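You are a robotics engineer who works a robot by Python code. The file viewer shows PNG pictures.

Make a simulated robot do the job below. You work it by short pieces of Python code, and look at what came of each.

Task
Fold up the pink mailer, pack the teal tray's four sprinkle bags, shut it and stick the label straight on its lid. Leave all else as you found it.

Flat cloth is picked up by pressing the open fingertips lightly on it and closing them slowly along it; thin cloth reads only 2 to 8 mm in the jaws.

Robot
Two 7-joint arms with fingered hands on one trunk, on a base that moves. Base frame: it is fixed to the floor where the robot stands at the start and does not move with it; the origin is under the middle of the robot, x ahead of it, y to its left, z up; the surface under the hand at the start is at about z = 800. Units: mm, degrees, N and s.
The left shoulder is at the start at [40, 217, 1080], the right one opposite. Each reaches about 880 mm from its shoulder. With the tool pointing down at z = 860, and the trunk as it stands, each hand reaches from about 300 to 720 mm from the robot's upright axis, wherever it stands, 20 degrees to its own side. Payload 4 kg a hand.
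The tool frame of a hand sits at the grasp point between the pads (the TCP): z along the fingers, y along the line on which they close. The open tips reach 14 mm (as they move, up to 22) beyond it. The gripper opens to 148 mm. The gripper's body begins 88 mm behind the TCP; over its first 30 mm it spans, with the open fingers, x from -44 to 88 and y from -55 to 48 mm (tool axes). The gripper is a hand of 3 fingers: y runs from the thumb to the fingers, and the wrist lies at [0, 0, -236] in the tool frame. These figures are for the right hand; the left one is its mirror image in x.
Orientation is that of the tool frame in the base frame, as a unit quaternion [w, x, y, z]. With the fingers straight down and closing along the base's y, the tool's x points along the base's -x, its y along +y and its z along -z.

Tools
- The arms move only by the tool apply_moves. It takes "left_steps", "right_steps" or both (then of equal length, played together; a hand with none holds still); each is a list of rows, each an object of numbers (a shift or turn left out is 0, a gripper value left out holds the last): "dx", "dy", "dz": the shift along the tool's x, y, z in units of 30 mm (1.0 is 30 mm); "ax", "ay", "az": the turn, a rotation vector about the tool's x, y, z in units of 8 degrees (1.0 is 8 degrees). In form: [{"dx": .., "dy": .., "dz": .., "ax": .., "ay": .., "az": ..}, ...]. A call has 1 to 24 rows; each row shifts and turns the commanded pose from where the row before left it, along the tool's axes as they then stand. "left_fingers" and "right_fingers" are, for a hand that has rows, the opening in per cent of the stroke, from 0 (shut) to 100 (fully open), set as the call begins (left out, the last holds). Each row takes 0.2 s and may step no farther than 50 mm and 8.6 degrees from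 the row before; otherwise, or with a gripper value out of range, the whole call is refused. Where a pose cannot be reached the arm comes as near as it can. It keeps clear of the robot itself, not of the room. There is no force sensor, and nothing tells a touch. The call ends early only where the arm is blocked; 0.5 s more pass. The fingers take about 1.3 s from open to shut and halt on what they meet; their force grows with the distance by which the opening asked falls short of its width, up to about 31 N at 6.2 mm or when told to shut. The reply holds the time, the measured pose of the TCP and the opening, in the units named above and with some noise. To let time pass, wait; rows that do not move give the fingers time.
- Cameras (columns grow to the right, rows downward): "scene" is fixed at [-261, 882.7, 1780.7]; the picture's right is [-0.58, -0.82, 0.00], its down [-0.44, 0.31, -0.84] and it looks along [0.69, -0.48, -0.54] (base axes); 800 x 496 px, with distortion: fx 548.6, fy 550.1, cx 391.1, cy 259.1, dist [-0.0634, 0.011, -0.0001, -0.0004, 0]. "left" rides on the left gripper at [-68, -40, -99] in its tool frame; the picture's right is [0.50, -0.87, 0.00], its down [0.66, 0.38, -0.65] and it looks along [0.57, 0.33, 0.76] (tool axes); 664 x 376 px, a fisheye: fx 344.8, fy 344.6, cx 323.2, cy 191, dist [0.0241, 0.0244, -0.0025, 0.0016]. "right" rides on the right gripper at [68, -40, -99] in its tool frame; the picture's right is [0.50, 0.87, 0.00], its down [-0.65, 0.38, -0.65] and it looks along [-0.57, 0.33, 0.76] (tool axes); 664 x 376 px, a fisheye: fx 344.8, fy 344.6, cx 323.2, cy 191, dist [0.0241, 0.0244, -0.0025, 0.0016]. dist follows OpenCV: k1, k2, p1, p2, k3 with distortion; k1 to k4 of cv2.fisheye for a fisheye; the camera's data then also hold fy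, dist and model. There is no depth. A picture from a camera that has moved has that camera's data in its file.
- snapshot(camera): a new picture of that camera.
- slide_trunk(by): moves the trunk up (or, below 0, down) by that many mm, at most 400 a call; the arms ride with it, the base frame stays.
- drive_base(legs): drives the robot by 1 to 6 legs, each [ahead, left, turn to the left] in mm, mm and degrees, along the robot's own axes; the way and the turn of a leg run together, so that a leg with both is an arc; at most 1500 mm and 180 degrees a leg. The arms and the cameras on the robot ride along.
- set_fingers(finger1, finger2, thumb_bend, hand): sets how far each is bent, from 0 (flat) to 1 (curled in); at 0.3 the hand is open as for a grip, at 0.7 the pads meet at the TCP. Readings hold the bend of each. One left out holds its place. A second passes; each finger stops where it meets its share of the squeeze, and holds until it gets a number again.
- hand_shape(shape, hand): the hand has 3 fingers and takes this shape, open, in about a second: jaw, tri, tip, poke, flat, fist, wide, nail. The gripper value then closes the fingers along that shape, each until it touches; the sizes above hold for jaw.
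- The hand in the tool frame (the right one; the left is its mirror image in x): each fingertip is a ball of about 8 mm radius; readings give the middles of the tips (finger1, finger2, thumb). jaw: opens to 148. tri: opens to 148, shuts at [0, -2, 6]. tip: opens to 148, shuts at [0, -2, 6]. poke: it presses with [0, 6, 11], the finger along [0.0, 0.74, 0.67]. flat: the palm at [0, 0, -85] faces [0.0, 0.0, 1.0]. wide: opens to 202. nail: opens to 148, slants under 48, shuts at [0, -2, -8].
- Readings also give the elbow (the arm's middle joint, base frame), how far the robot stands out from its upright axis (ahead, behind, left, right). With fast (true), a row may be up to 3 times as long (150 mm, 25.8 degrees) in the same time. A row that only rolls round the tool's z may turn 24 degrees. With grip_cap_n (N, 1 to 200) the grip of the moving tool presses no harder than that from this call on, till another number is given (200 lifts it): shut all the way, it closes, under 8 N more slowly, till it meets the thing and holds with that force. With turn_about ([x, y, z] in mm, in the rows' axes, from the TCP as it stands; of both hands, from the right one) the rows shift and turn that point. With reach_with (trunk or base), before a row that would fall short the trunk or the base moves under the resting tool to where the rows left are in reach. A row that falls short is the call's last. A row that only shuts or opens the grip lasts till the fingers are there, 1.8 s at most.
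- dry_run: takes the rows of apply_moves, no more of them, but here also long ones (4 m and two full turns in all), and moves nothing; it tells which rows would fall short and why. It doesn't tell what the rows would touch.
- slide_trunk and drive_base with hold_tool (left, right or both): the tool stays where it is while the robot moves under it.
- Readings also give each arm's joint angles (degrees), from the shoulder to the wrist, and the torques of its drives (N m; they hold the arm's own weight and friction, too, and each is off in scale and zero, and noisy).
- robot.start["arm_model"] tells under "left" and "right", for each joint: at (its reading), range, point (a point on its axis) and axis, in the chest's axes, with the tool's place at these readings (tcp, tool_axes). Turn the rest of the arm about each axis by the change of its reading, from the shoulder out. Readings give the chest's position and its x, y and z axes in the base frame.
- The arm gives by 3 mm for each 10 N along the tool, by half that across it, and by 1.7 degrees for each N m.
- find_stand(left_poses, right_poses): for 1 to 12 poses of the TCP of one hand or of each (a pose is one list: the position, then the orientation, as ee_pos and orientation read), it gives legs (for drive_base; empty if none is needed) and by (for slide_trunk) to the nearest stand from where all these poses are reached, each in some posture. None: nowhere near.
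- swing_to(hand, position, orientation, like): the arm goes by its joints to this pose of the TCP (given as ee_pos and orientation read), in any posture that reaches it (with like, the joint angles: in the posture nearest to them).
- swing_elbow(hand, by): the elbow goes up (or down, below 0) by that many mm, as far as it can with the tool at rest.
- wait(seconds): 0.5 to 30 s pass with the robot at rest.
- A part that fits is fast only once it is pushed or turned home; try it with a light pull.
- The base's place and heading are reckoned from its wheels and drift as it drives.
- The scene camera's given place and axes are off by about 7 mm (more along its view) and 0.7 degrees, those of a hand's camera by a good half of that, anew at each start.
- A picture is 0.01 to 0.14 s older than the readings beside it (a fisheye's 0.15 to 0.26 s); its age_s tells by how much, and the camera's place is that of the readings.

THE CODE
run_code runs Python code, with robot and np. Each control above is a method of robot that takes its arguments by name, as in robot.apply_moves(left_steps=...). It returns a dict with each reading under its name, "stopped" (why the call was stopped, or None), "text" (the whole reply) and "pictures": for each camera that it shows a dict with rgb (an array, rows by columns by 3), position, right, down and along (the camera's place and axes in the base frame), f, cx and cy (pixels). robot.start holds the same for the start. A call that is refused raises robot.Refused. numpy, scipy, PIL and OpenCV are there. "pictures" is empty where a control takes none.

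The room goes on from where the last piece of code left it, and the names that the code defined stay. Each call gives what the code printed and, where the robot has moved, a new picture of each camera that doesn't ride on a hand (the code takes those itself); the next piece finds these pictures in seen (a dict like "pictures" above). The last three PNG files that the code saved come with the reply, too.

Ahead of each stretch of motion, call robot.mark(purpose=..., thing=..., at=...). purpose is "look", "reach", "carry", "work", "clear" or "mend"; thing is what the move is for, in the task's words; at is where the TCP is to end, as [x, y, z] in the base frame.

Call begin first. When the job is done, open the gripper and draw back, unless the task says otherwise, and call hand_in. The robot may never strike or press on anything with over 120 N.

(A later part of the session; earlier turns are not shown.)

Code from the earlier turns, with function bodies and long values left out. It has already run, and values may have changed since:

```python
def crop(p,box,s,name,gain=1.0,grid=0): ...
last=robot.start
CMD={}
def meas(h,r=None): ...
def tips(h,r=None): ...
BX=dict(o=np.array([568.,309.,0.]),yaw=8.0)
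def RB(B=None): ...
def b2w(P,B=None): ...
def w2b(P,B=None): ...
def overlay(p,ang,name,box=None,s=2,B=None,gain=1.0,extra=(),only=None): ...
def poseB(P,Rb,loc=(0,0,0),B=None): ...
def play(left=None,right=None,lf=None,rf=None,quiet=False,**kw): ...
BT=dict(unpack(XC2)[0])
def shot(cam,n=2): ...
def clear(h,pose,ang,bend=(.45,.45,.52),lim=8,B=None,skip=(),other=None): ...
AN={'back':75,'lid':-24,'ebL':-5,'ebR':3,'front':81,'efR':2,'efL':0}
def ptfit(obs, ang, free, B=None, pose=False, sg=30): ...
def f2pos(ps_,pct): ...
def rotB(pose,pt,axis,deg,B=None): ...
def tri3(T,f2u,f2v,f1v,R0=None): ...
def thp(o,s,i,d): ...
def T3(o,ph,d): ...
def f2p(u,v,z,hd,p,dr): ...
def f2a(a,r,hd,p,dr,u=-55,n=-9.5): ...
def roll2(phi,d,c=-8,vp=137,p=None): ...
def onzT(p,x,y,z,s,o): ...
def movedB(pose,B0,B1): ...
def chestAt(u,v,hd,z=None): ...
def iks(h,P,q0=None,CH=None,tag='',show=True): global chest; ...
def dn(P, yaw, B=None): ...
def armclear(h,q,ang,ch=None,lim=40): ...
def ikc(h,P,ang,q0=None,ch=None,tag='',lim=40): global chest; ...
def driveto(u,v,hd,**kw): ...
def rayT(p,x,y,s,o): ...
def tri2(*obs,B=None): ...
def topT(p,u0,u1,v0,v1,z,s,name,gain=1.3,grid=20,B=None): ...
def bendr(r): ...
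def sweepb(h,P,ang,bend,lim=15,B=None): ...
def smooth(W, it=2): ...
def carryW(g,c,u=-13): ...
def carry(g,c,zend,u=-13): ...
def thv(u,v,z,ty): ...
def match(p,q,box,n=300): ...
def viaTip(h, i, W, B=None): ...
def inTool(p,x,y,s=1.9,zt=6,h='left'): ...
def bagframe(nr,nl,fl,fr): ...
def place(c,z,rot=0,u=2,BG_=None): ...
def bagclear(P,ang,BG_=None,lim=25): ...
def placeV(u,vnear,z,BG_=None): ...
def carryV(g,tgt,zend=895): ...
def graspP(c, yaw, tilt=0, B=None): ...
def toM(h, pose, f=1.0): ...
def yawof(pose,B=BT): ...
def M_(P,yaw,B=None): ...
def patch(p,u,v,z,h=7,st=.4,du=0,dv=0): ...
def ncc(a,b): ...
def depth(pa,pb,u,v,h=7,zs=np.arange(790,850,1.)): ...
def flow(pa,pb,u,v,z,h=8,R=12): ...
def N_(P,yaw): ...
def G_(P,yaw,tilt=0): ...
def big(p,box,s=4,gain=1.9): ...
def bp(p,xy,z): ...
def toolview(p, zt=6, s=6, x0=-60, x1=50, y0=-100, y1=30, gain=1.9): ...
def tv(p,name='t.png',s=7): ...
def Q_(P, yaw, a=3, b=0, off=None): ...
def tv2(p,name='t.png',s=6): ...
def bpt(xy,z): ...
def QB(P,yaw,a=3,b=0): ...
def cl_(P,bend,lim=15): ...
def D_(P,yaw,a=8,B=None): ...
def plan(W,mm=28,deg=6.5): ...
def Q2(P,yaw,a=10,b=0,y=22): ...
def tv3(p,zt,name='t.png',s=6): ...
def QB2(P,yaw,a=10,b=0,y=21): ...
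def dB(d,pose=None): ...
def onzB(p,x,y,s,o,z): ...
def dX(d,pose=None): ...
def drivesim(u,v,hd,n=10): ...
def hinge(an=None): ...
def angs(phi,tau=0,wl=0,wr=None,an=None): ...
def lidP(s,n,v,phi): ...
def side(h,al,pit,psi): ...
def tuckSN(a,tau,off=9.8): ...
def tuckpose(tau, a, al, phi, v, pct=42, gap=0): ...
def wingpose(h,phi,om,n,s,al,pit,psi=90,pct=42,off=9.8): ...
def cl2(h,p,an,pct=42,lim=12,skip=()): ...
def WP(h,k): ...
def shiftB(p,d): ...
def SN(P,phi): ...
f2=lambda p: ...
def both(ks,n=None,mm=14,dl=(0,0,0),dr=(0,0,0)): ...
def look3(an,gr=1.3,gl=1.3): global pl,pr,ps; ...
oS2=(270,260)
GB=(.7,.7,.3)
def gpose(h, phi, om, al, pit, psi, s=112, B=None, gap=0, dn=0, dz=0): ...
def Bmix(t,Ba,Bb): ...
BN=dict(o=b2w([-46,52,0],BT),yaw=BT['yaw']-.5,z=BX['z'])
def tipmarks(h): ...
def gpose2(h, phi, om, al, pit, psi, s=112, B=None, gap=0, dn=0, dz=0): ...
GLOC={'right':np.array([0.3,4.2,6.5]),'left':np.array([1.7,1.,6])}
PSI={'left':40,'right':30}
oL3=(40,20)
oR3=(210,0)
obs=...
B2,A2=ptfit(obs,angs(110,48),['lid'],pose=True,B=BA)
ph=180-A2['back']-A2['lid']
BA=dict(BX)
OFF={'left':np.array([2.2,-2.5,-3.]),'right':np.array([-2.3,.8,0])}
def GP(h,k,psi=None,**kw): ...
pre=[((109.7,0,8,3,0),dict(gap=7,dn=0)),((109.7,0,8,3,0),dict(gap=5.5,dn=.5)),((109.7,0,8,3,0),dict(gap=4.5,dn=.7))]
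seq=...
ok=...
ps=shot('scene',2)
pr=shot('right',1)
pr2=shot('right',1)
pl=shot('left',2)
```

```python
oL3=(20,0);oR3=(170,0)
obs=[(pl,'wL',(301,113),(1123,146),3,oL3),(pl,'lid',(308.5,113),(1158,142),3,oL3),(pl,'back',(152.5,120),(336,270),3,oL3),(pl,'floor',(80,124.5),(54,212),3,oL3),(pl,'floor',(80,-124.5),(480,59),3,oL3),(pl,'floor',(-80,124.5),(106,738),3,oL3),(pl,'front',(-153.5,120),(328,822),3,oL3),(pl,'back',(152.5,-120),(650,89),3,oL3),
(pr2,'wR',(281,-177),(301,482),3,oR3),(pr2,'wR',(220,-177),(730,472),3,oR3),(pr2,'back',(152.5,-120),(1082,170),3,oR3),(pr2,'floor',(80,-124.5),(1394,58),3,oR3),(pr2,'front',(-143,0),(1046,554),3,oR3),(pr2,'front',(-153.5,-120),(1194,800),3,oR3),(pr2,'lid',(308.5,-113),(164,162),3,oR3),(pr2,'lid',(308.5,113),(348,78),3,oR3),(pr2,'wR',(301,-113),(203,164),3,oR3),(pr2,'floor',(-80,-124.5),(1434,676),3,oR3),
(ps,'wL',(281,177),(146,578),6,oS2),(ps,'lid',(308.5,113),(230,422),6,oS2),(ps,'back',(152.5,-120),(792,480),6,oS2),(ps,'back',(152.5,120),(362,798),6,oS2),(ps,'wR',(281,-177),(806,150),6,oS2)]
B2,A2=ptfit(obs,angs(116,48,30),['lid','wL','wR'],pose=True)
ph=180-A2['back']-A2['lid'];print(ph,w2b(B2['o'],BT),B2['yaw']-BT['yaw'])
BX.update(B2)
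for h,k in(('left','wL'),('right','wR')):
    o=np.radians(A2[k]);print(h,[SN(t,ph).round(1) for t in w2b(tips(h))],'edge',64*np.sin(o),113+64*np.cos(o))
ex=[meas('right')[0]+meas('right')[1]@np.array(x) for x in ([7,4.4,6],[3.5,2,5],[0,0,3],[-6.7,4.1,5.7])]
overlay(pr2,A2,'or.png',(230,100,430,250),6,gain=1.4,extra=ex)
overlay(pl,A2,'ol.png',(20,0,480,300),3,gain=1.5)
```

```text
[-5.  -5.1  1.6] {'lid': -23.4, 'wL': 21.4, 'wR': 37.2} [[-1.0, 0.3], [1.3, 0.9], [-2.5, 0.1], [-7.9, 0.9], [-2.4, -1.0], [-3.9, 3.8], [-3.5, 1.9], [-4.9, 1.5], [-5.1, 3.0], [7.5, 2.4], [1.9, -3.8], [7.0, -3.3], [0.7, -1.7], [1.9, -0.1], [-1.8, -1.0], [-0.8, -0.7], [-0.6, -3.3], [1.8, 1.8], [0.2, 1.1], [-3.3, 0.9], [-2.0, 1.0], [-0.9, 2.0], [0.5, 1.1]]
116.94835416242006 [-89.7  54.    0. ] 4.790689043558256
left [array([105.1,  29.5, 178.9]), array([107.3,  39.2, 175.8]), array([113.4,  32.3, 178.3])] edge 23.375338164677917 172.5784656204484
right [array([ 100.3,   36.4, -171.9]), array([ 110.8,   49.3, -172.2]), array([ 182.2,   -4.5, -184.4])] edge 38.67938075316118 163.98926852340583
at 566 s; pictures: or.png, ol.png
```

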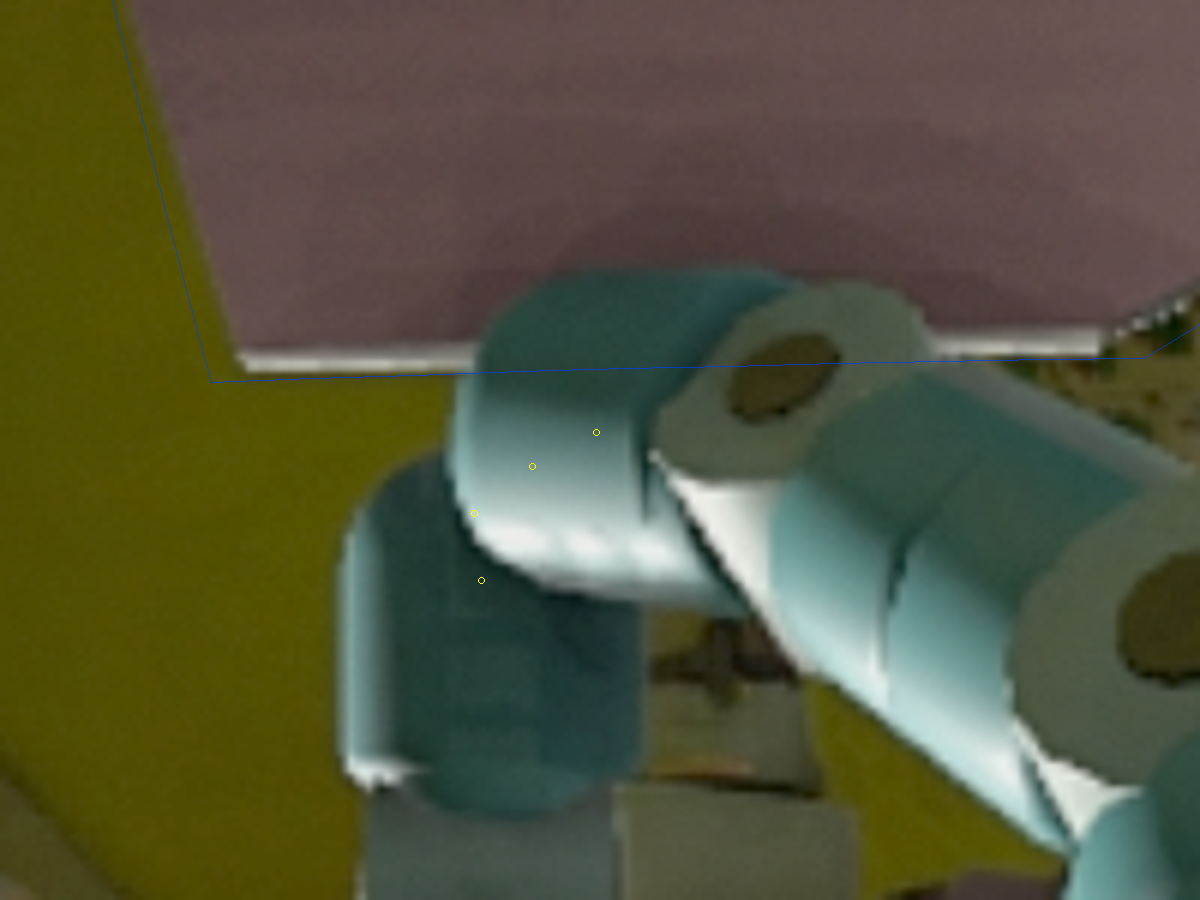

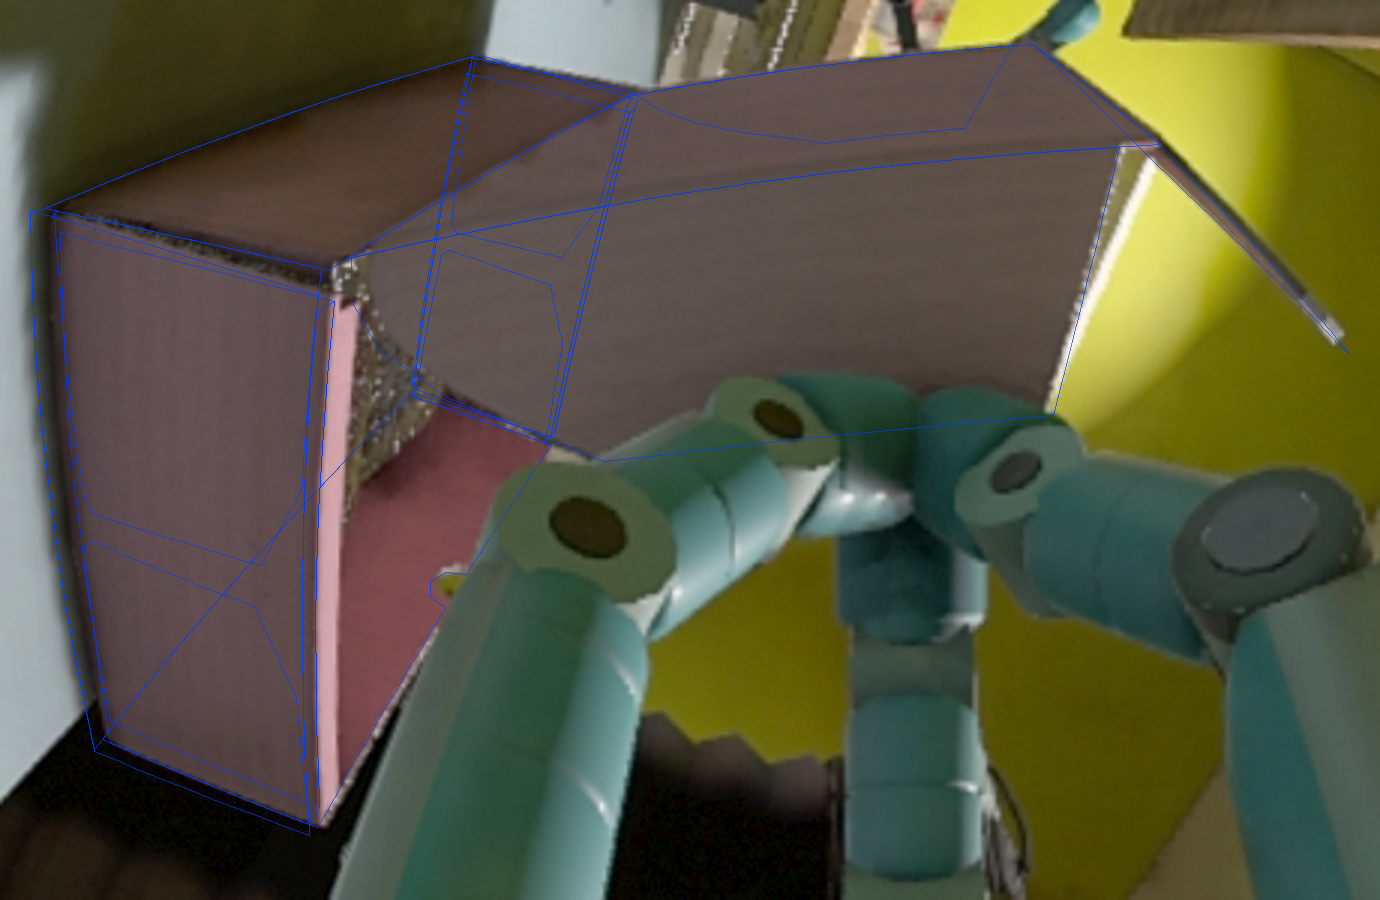

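```python
CL={}
for h,k,sg,s_ in(('left','wL',1,109),('right','wR',-1,104)):
    o=np.radians(A2[k]);E=b2w(lidP(s_,64*np.sin(o),sg*(113+64*np.cos(o)),ph));p,R=CMD[h];CL[h]=R.T@(E-p);print(h,CL[h],w2b(E,BT))
SC={'left':109,'right':104}
def EP(h,phi,om,al,t,dz=0):
    sg=1 if h=='left' else -1;o=np.radians(om);B=Bmix(t,BA,BN)
    return poseB(lidP(SC[h],64*np.sin(o),sg*(113+64*np.cos(o)),phi)+[0,0,dz],side(h,al,3,PSI[h]),CL[h],B)
EK=[(116,38,6,.38),(116,47,4,.55),(116,56,2,.7),(115,65,0,.83),(115,74,-2,.93),(114,82,-4,1),(114,90,-5,1)]
for k in EK:
    print(k,[w2b(EP(h,*k)[0],BT).round() for h in('left','right')],[clear(h,EP(h,*k),angs(k[0],48,k[1]),b,lim=8,B=Bmix(k[3],BA,BN)) for h,b in(('left',(.71,)*3),('right',GB))])
print([w2b(CMD[h][0],BT).round() for h in('left','right')])
for h in('left','right'):ikc(h,[EP(h,*k) for k in EK],AN)
```

```text
left [-6.4 -2.9  6.8] [  8.5 235.4 980.9]
right [ 6.2  1.6 12.8] [  20.8 -101.3  983.4]
(116, 38, 6, 0.38) [array([  2., 232., 992.]), array([  20., -113.,  991.])] [{'f12~wL': -4, 'f1T~wL': -7, 'f2T~wL': 6, 'th2~wL': -4, 'thT~wL': -5}, {'f12~wR': 2, 'f1T~wR': -2, 'f2T~wR': 5}]
(116, 47, 4, 0.55) [array([  8., 222., 995.]), array([  20., -110.,  994.])] [{'f12~wL': -4, 'f1T~wL': -7, 'f2T~wL': 6, 'th2~wL': -4, 'thT~wL': -5}, {'f12~wR': 2, 'f1T~wR': -2, 'f2T~wR': 5}]
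(116, 56, 2, 0.7) [array([ 13., 212., 998.]), array([  21., -105.,  997.])] [{'f12~wL': -4, 'f1T~wL': -6, 'f2T~wL': 6, 'th2~wL': -4, 'thT~wL': -5}, {'f12~wR': 2, 'f1T~wR': -2, 'f2T~wR': 5}]
(115, 65, 0, 0.83) [array([  15.,  201., 1000.]), array([ 20., -98., 999.])] [{'f12~wL': -4, 'f1T~wL': -6, 'f2T~wL': 6, 'th2~wL': -5, 'thT~wL': -5}, {'f12~wR': 2, 'f1T~wR': -2, 'f2T~wR': 5}]
(115, 74, -2, 0.93) [array([  19.,  190., 1001.]), array([  21.,  -91., 1000.])] [{'f12~wL': -3, 'f1T~wL': -6, 'f2T~wL': 6, 'th2~wL': -5, 'thT~wL': -5}, {'f12~wR': 2, 'f1T~wR': -2, 'f2T~wR': 5}]
(114, 82, -4, 1) [array([  20.,  180., 1002.]), array([  21.,  -83., 1001.])] [{'f12~wL': -3, 'f1T~wL': -6, 'f2T~wL': 6, 'th2~wL': -5, 'thT~wL': -5}, {'thT~tuck': 5, 'f12~wR': 2, 'f1T~wR': -2, 'f2T~wR': 5}]
(114, 90, -5, 1) [array([  20.,  172., 1002.]), array([  21.,  -74., 1001.])] [{'f12~wL': -3, 'f1T~wL': -6, 'f2T~wL': 6, 'th2~wL': -5, 'thT~wL': -6}, {'th2~tuck': 0, 'thT~tuck': -5, 'f12~wR': 2, 'f1T~wR': -2, 'f2T~wR': 5}]
[array([  1., 241., 984.]), array([  18., -114.,  990.])]
 left 7 worst 0.0 marg 53 q4 78..91 [ 59.  49. -71.  78. -40.  79. -71.] elb [ -83.  466. 1065.] {}
 right 7 worst 0.0 marg 63 q4 76..81 [ 60.  44. -69.  76. -44.  79. -58.] elb [-166. -454. 1054.] {}
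at 566 s; pictures: none, as the robot has not moved
```

```python
def EP(h,phi,om,al,t,pit=3,dz=0):
    sg=1 if h=='left' else -1;o=np.radians(om);B=Bmix(t,BA,BN)
    return poseB(lidP(SC[h],64*np.sin(o),sg*(113+64*np.cos(o)),phi)+[0,0,dz],side(h,al,pit,PSI[h]),CL[h],B)
EK=[(116.5,36,6,.36,2.5),(116.5,43,4,.5,2),(116,50,2,.63,1),(116,57,0,.75,0),(115,64,-2,.85,-1),(115,72,-3,.93,-2.5),(114,80,-4,1,-4),(114,88,-4,1,-5)]
print([clear('right',EP('right',*k),angs(k[0],48,48,k[1]+6),GB,lim=6,B=Bmix(k[3],BA,BN)) for k in EK[-2:]])
L_=[EP('left',*k,dz=-2.5) for k in EK];R_=[EP('right',*k,dz=-1.5) for k in EK]
robot.mark(purpose='work',thing='side wings of the mailer lid',at=[float(x) for x in R_[-1][0]])
ok=play(left=L_[:5],right=R_[:5]);print(last['left_fingertips'],last['right_fingertips'])
BX.update(Bmix(.85,BA,BN));look3(angs(115,48,64),1.4,1.5)
```

```text
[{'f1T~wR': 4}, {'thT~tuck': 4, 'f1T~wR': 4}]
left tcp_b [115.6 141.2 999.4] err [-3.6  2.7  2.8] rot 0.2 q [57.1, 54.4, -73.1, 80.6, -31.4, 77.3, -77.0] open 0.0
right tcp_b [ 100.8 -162.6  996.9] err [2.7 0.3 0.7] rot 0.2 q [57.5, 45.9, -69.5, 73.9, -38.6, 81.4, -64.1] open 75.2
[[-6.1, 2.3, 4.3], [4.0, 4.3, 6.1], [-0.2, -4.2, 4.6]] [[7.2, 4.4, 5.9], [-7.8, 3.2, 7.3], [-0.3, -85.9, 5.4]]
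[0.71, 0.71, 0.7] [0.69, 0.69, 0.31]
at 567 s; pictures: scene, os.png, or.png, ol.png
```

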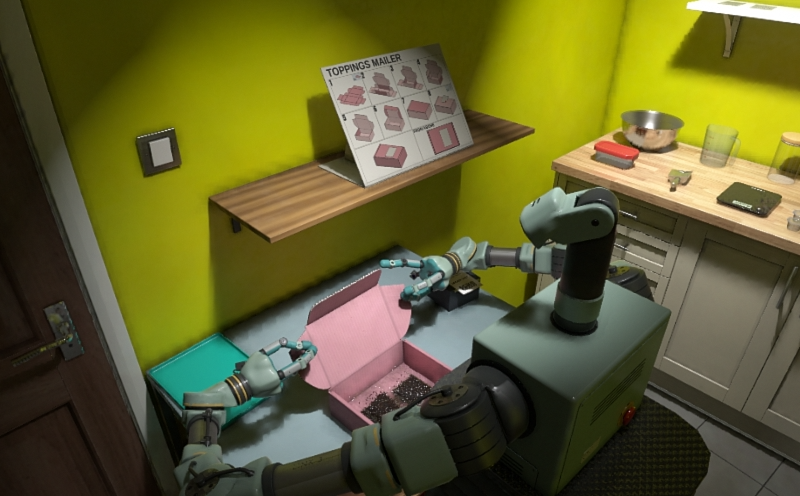

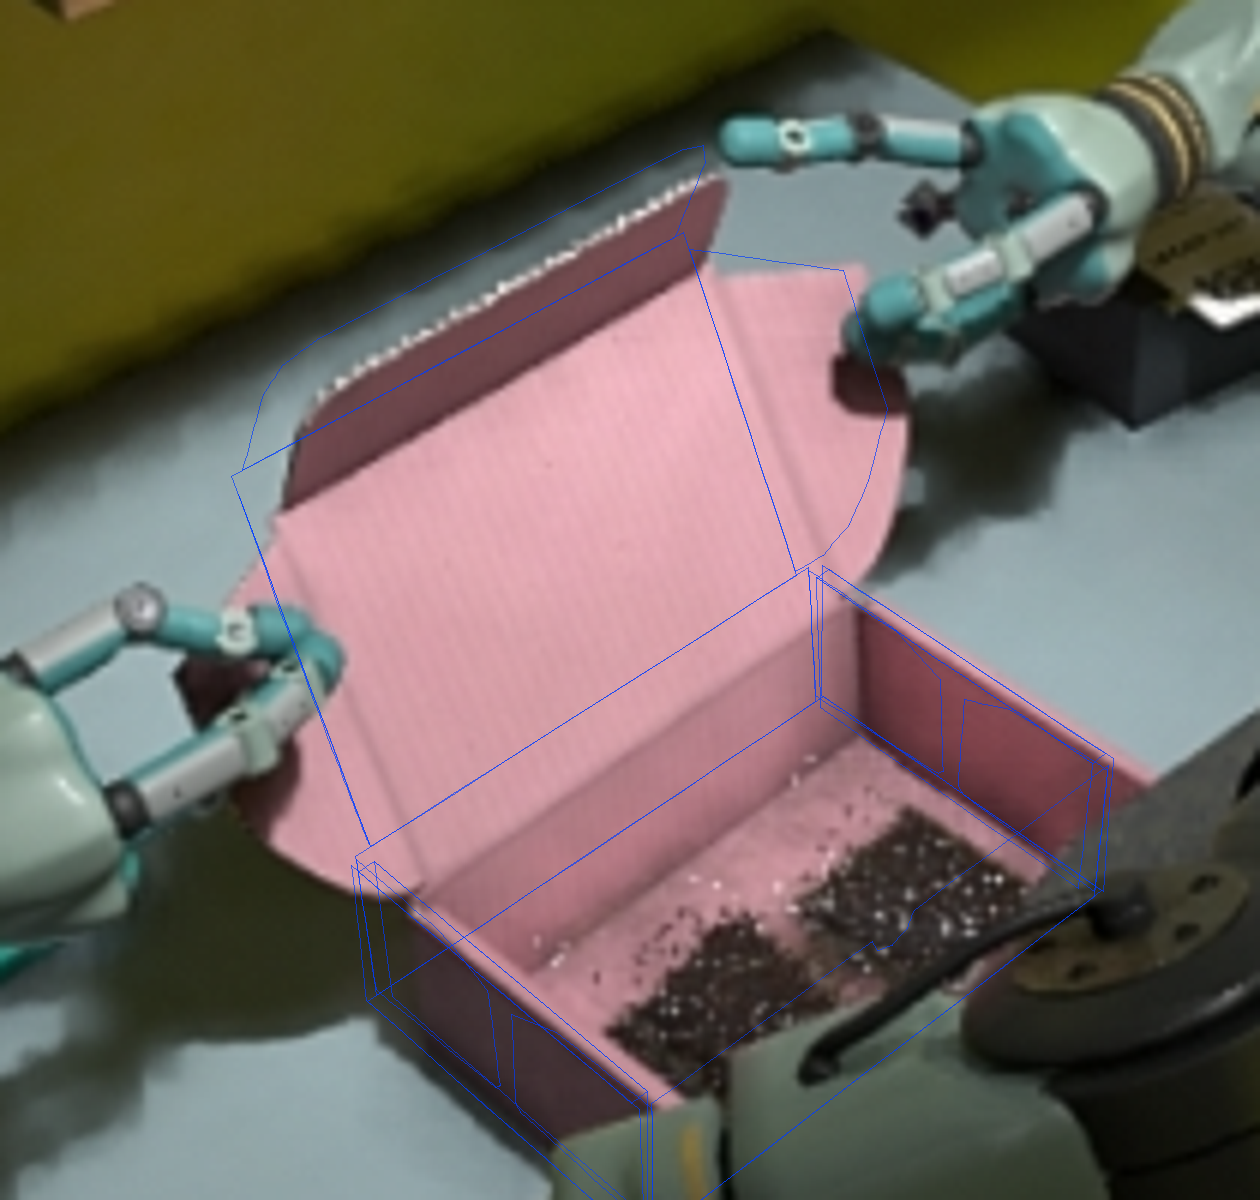

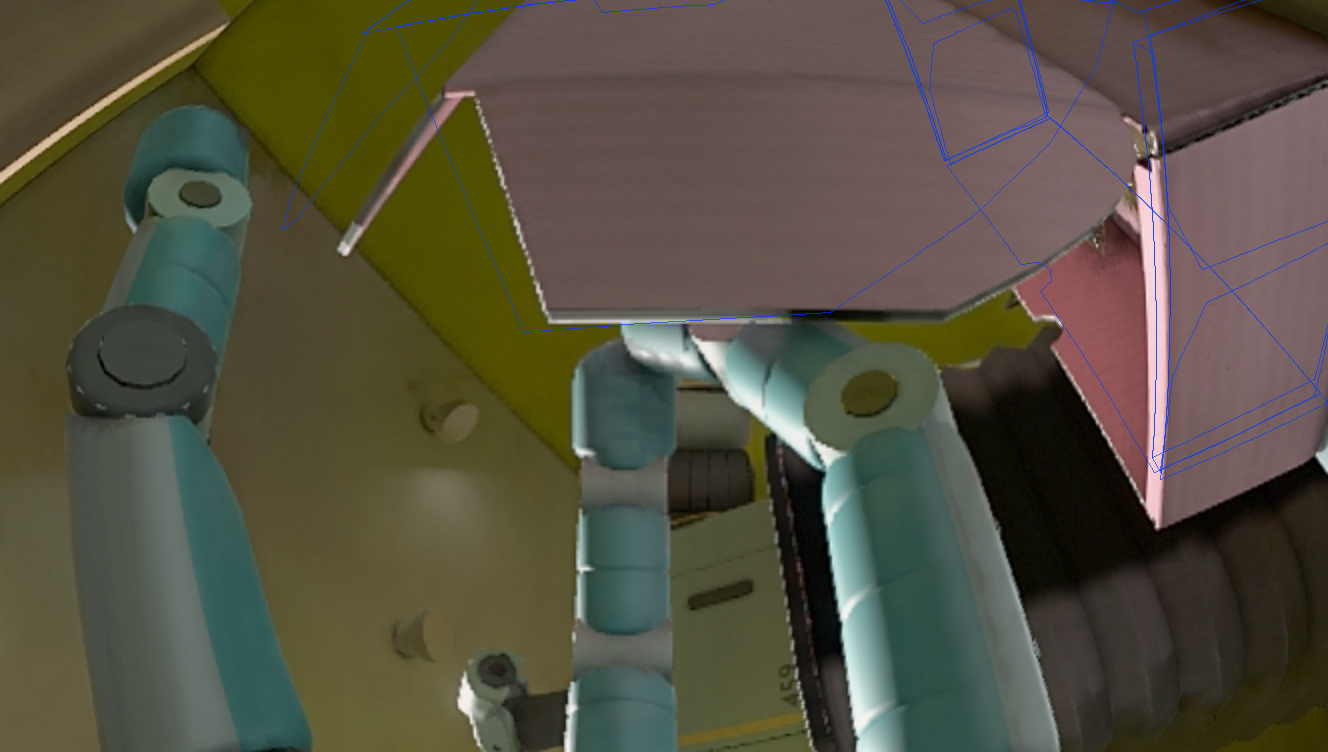

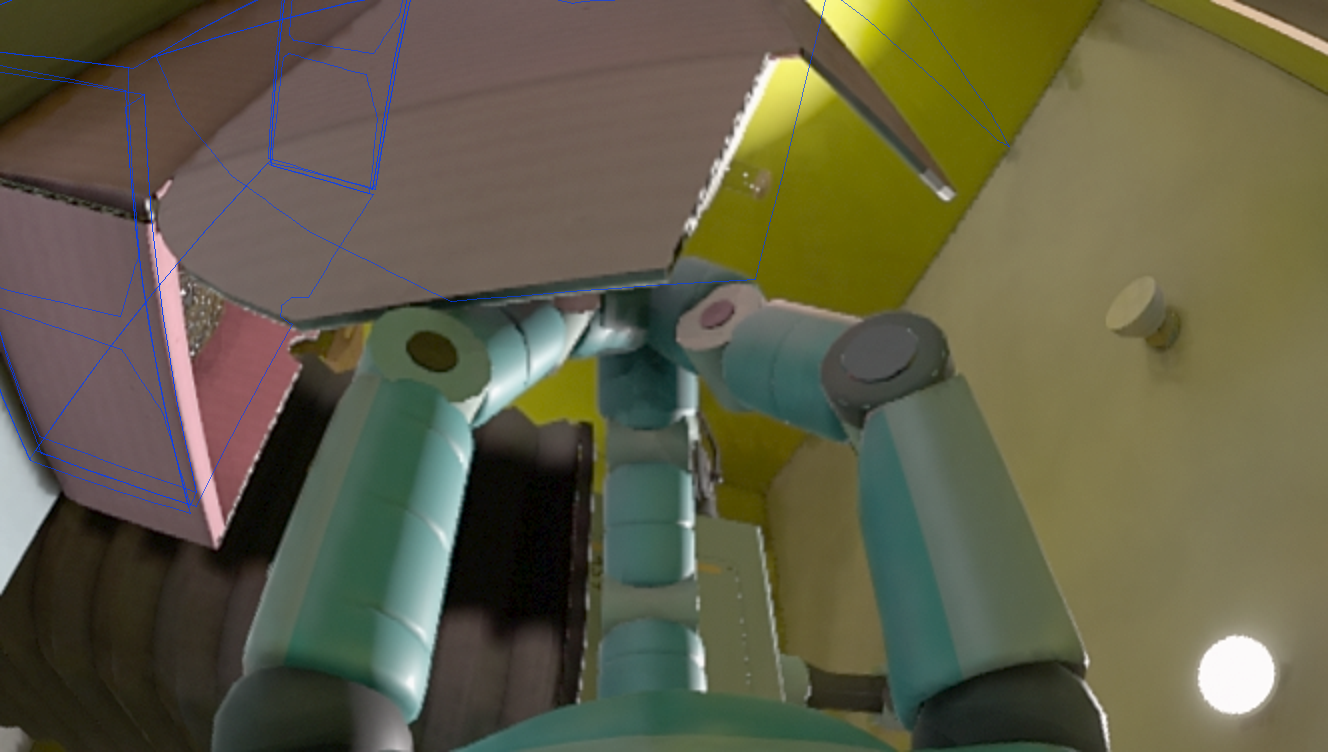

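```python
ps=shot('scene',2);pr=shot('right',2);pl=shot('left',2)
crop(pl,(0,0,490,300),3,'l.png',gain=1.5,grid=20)
crop(pr,(160,0,664,280),3,'r.png',gain=1.5,grid=20)
crop(ps,(270,260,480,460),6,'s.png',grid=10)
```

```text
at 567 s; pictures: l.png, r.png, s.png
```

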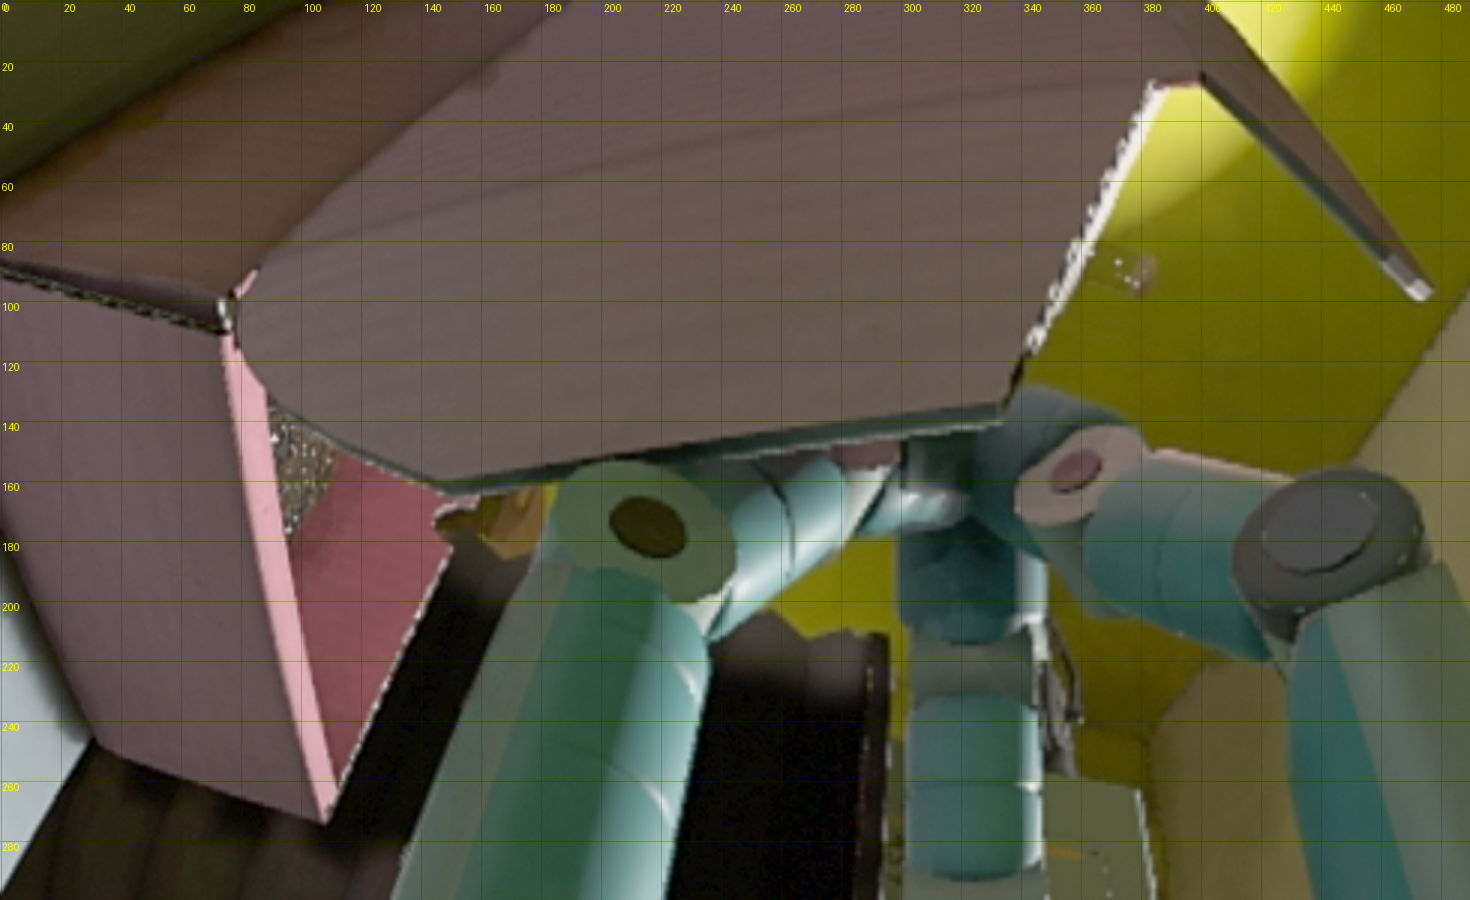

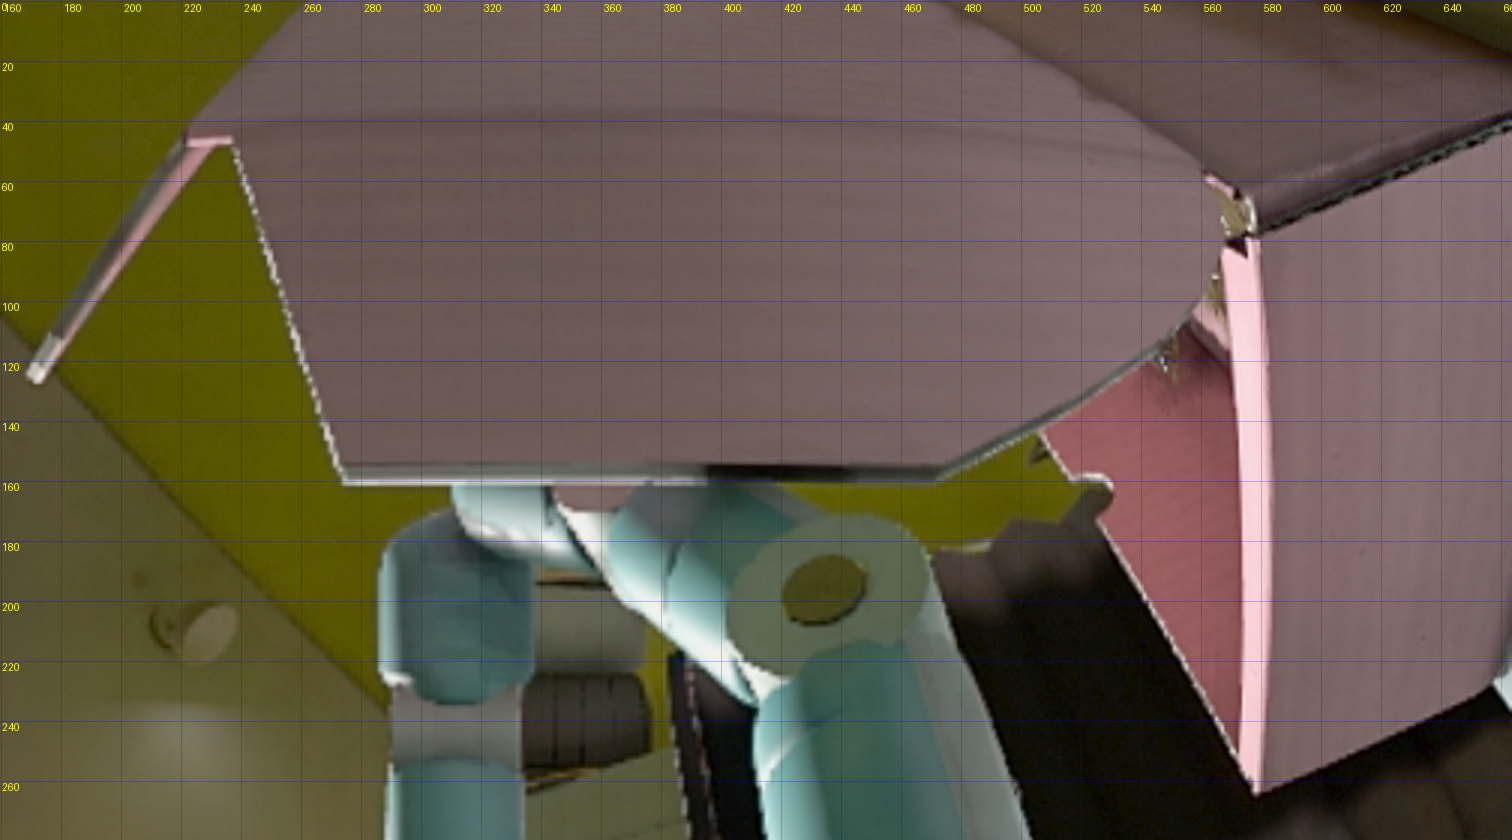

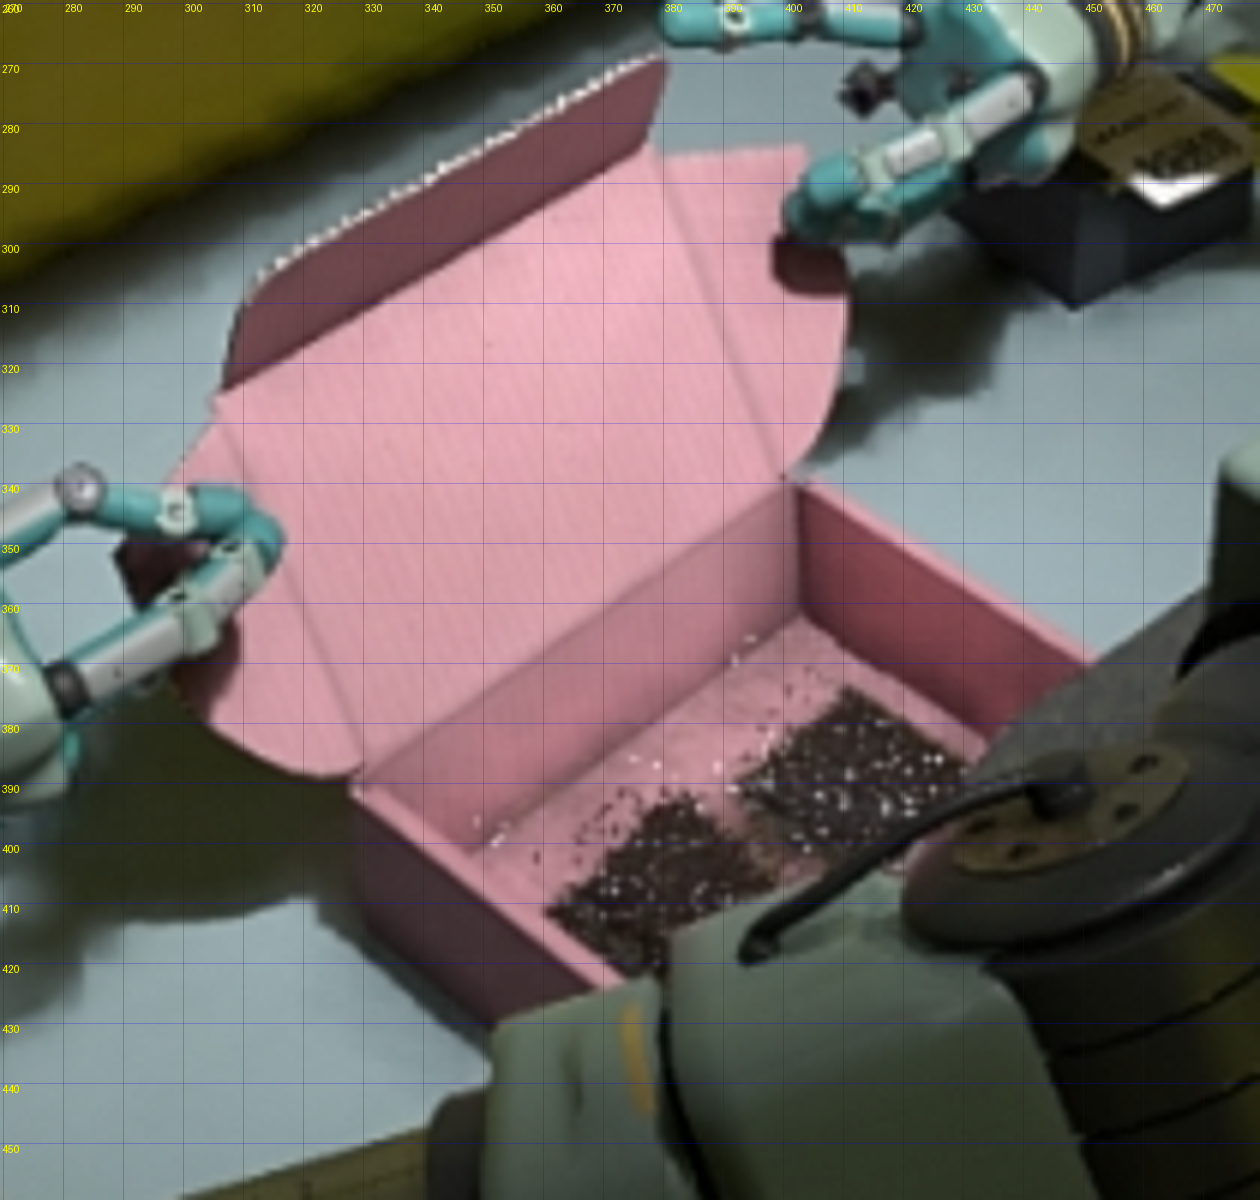

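```python
oL3=(0,0);oR3=(160,0)
obs=[(pl,'wL',(301,113),(1155,84),3,oL3),(pl,'wL',(281,177),(1003,413),3,oL3),(pl,'wL',(220,177),(440,487),3,oL3),(pl,'lid',(308.5,113),(1202,79),3,oL3),(pl,'back',(152.5,120),(222,308),3,oL3),(pl,'floor',(-80,124.5),(97,740),3,oL3),(pl,'front',(-153.5,120),(330,815),3,oL3),(pl,'front',(-143,0),(435,522),3,oL3),
(pr,'wR',(281,-177),(342,475),3,oR3),(pr,'wR',(220,-177),(940,474),3,oR3),(pr,'back',(152.5,-120),(1250,206),3,oR3),(pr,'front',(-143,0),(1112,494),3,oR3),(pr,'front',(-153.5,-120),(1252,788),3,oR3),(pr,'lid',(308.5,-113),(186,138),3,oR3),(pr,'wR',(301,-113),(232,140),3,oR3),(pr,'floor',(-80,-124.5),(1494,686),3,oR3),
(ps,'wL',(281,177),(114,556),6,oS2),(ps,'lid',(308.5,113),(212,402),6,oS2),(ps,'back',(152.5,-120),(792,474),6,oS2),(ps,'back',(152.5,120),(354,782),6,oS2),(ps,'wR',(281,-177),(804,146),6,oS2)]
B2,A2=ptfit(obs,angs(118,48,12,22),['lid','wL','wR'],pose=True,B=dict(BX,o=b2w([-85,54,0],BT),yaw=BT['yaw']+3))
ph=180-A2['back']-A2['lid'];print(ph,w2b(B2['o'],BT),B2['yaw']-BT['yaw'])
BX.update(B2)
for h,k in(('left','wL'),('right','wR')):
    o=np.radians(A2[k]);print(h,[SN(t,ph).round(1) for t in w2b(tips(h))],'edge',64*np.sin(o),113+64*np.cos(o))
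print(clear('left',meas('left'),A2,(.71,)*3),clear('right',meas('right'),A2,GB))
overlay(pr,A2,'or.png',(160,0,664,280),3,gain=1.4)
overlay(pl,A2,'ol.png',(0,0,490,300),3,gain=1.5)
overlay(ps,A2,'os.png',(270,260,480,460),6)
```

```text
[-1.5 -3.2 -1.3] {'lid': -25.6, 'wL': 6.4, 'wR': 12.3} [[-4.4, 0.1], [4.1, 0.5], [-8.5, 4.9], [-1.7, 0.0], [-2.6, -2.2], [-2.6, 4.2], [-3.4, 0.5], [-2.6, -0.9], [-9.0, 2.6], [9.7, 4.2], [1.2, -1.8], [0.1, -3.4], [0.4, -1.3], [-2.2, -0.2], [-0.1, -2.2], [1.5, -0.2], [-1.0, -0.5], [-0.2, -0.3], [1.2, 1.0], [0.2, 0.5], [0.2, -1.0]]
119.1205969701045 [-86.3  50.7   0. ] 1.6996529677423027
left [array([115.7,  39.3, 146.1]), array([117.4,  49.5, 144.9]), array([123.8,  42.5, 145.9])] edge 7.109644306004765 176.60387533666557
right [array([ 111.2,   37.5, -147.5]), array([ 120. ,   49.8, -146.4]), array([ 192.4,   -2.7, -148.2])] edge 13.675688535460097 175.52180054253944
{'f11~wL': -1} {'f11~wR': -1, 'f12~wR': 6}
at 567 s; pictures: or.png, ol.png, os.png
```

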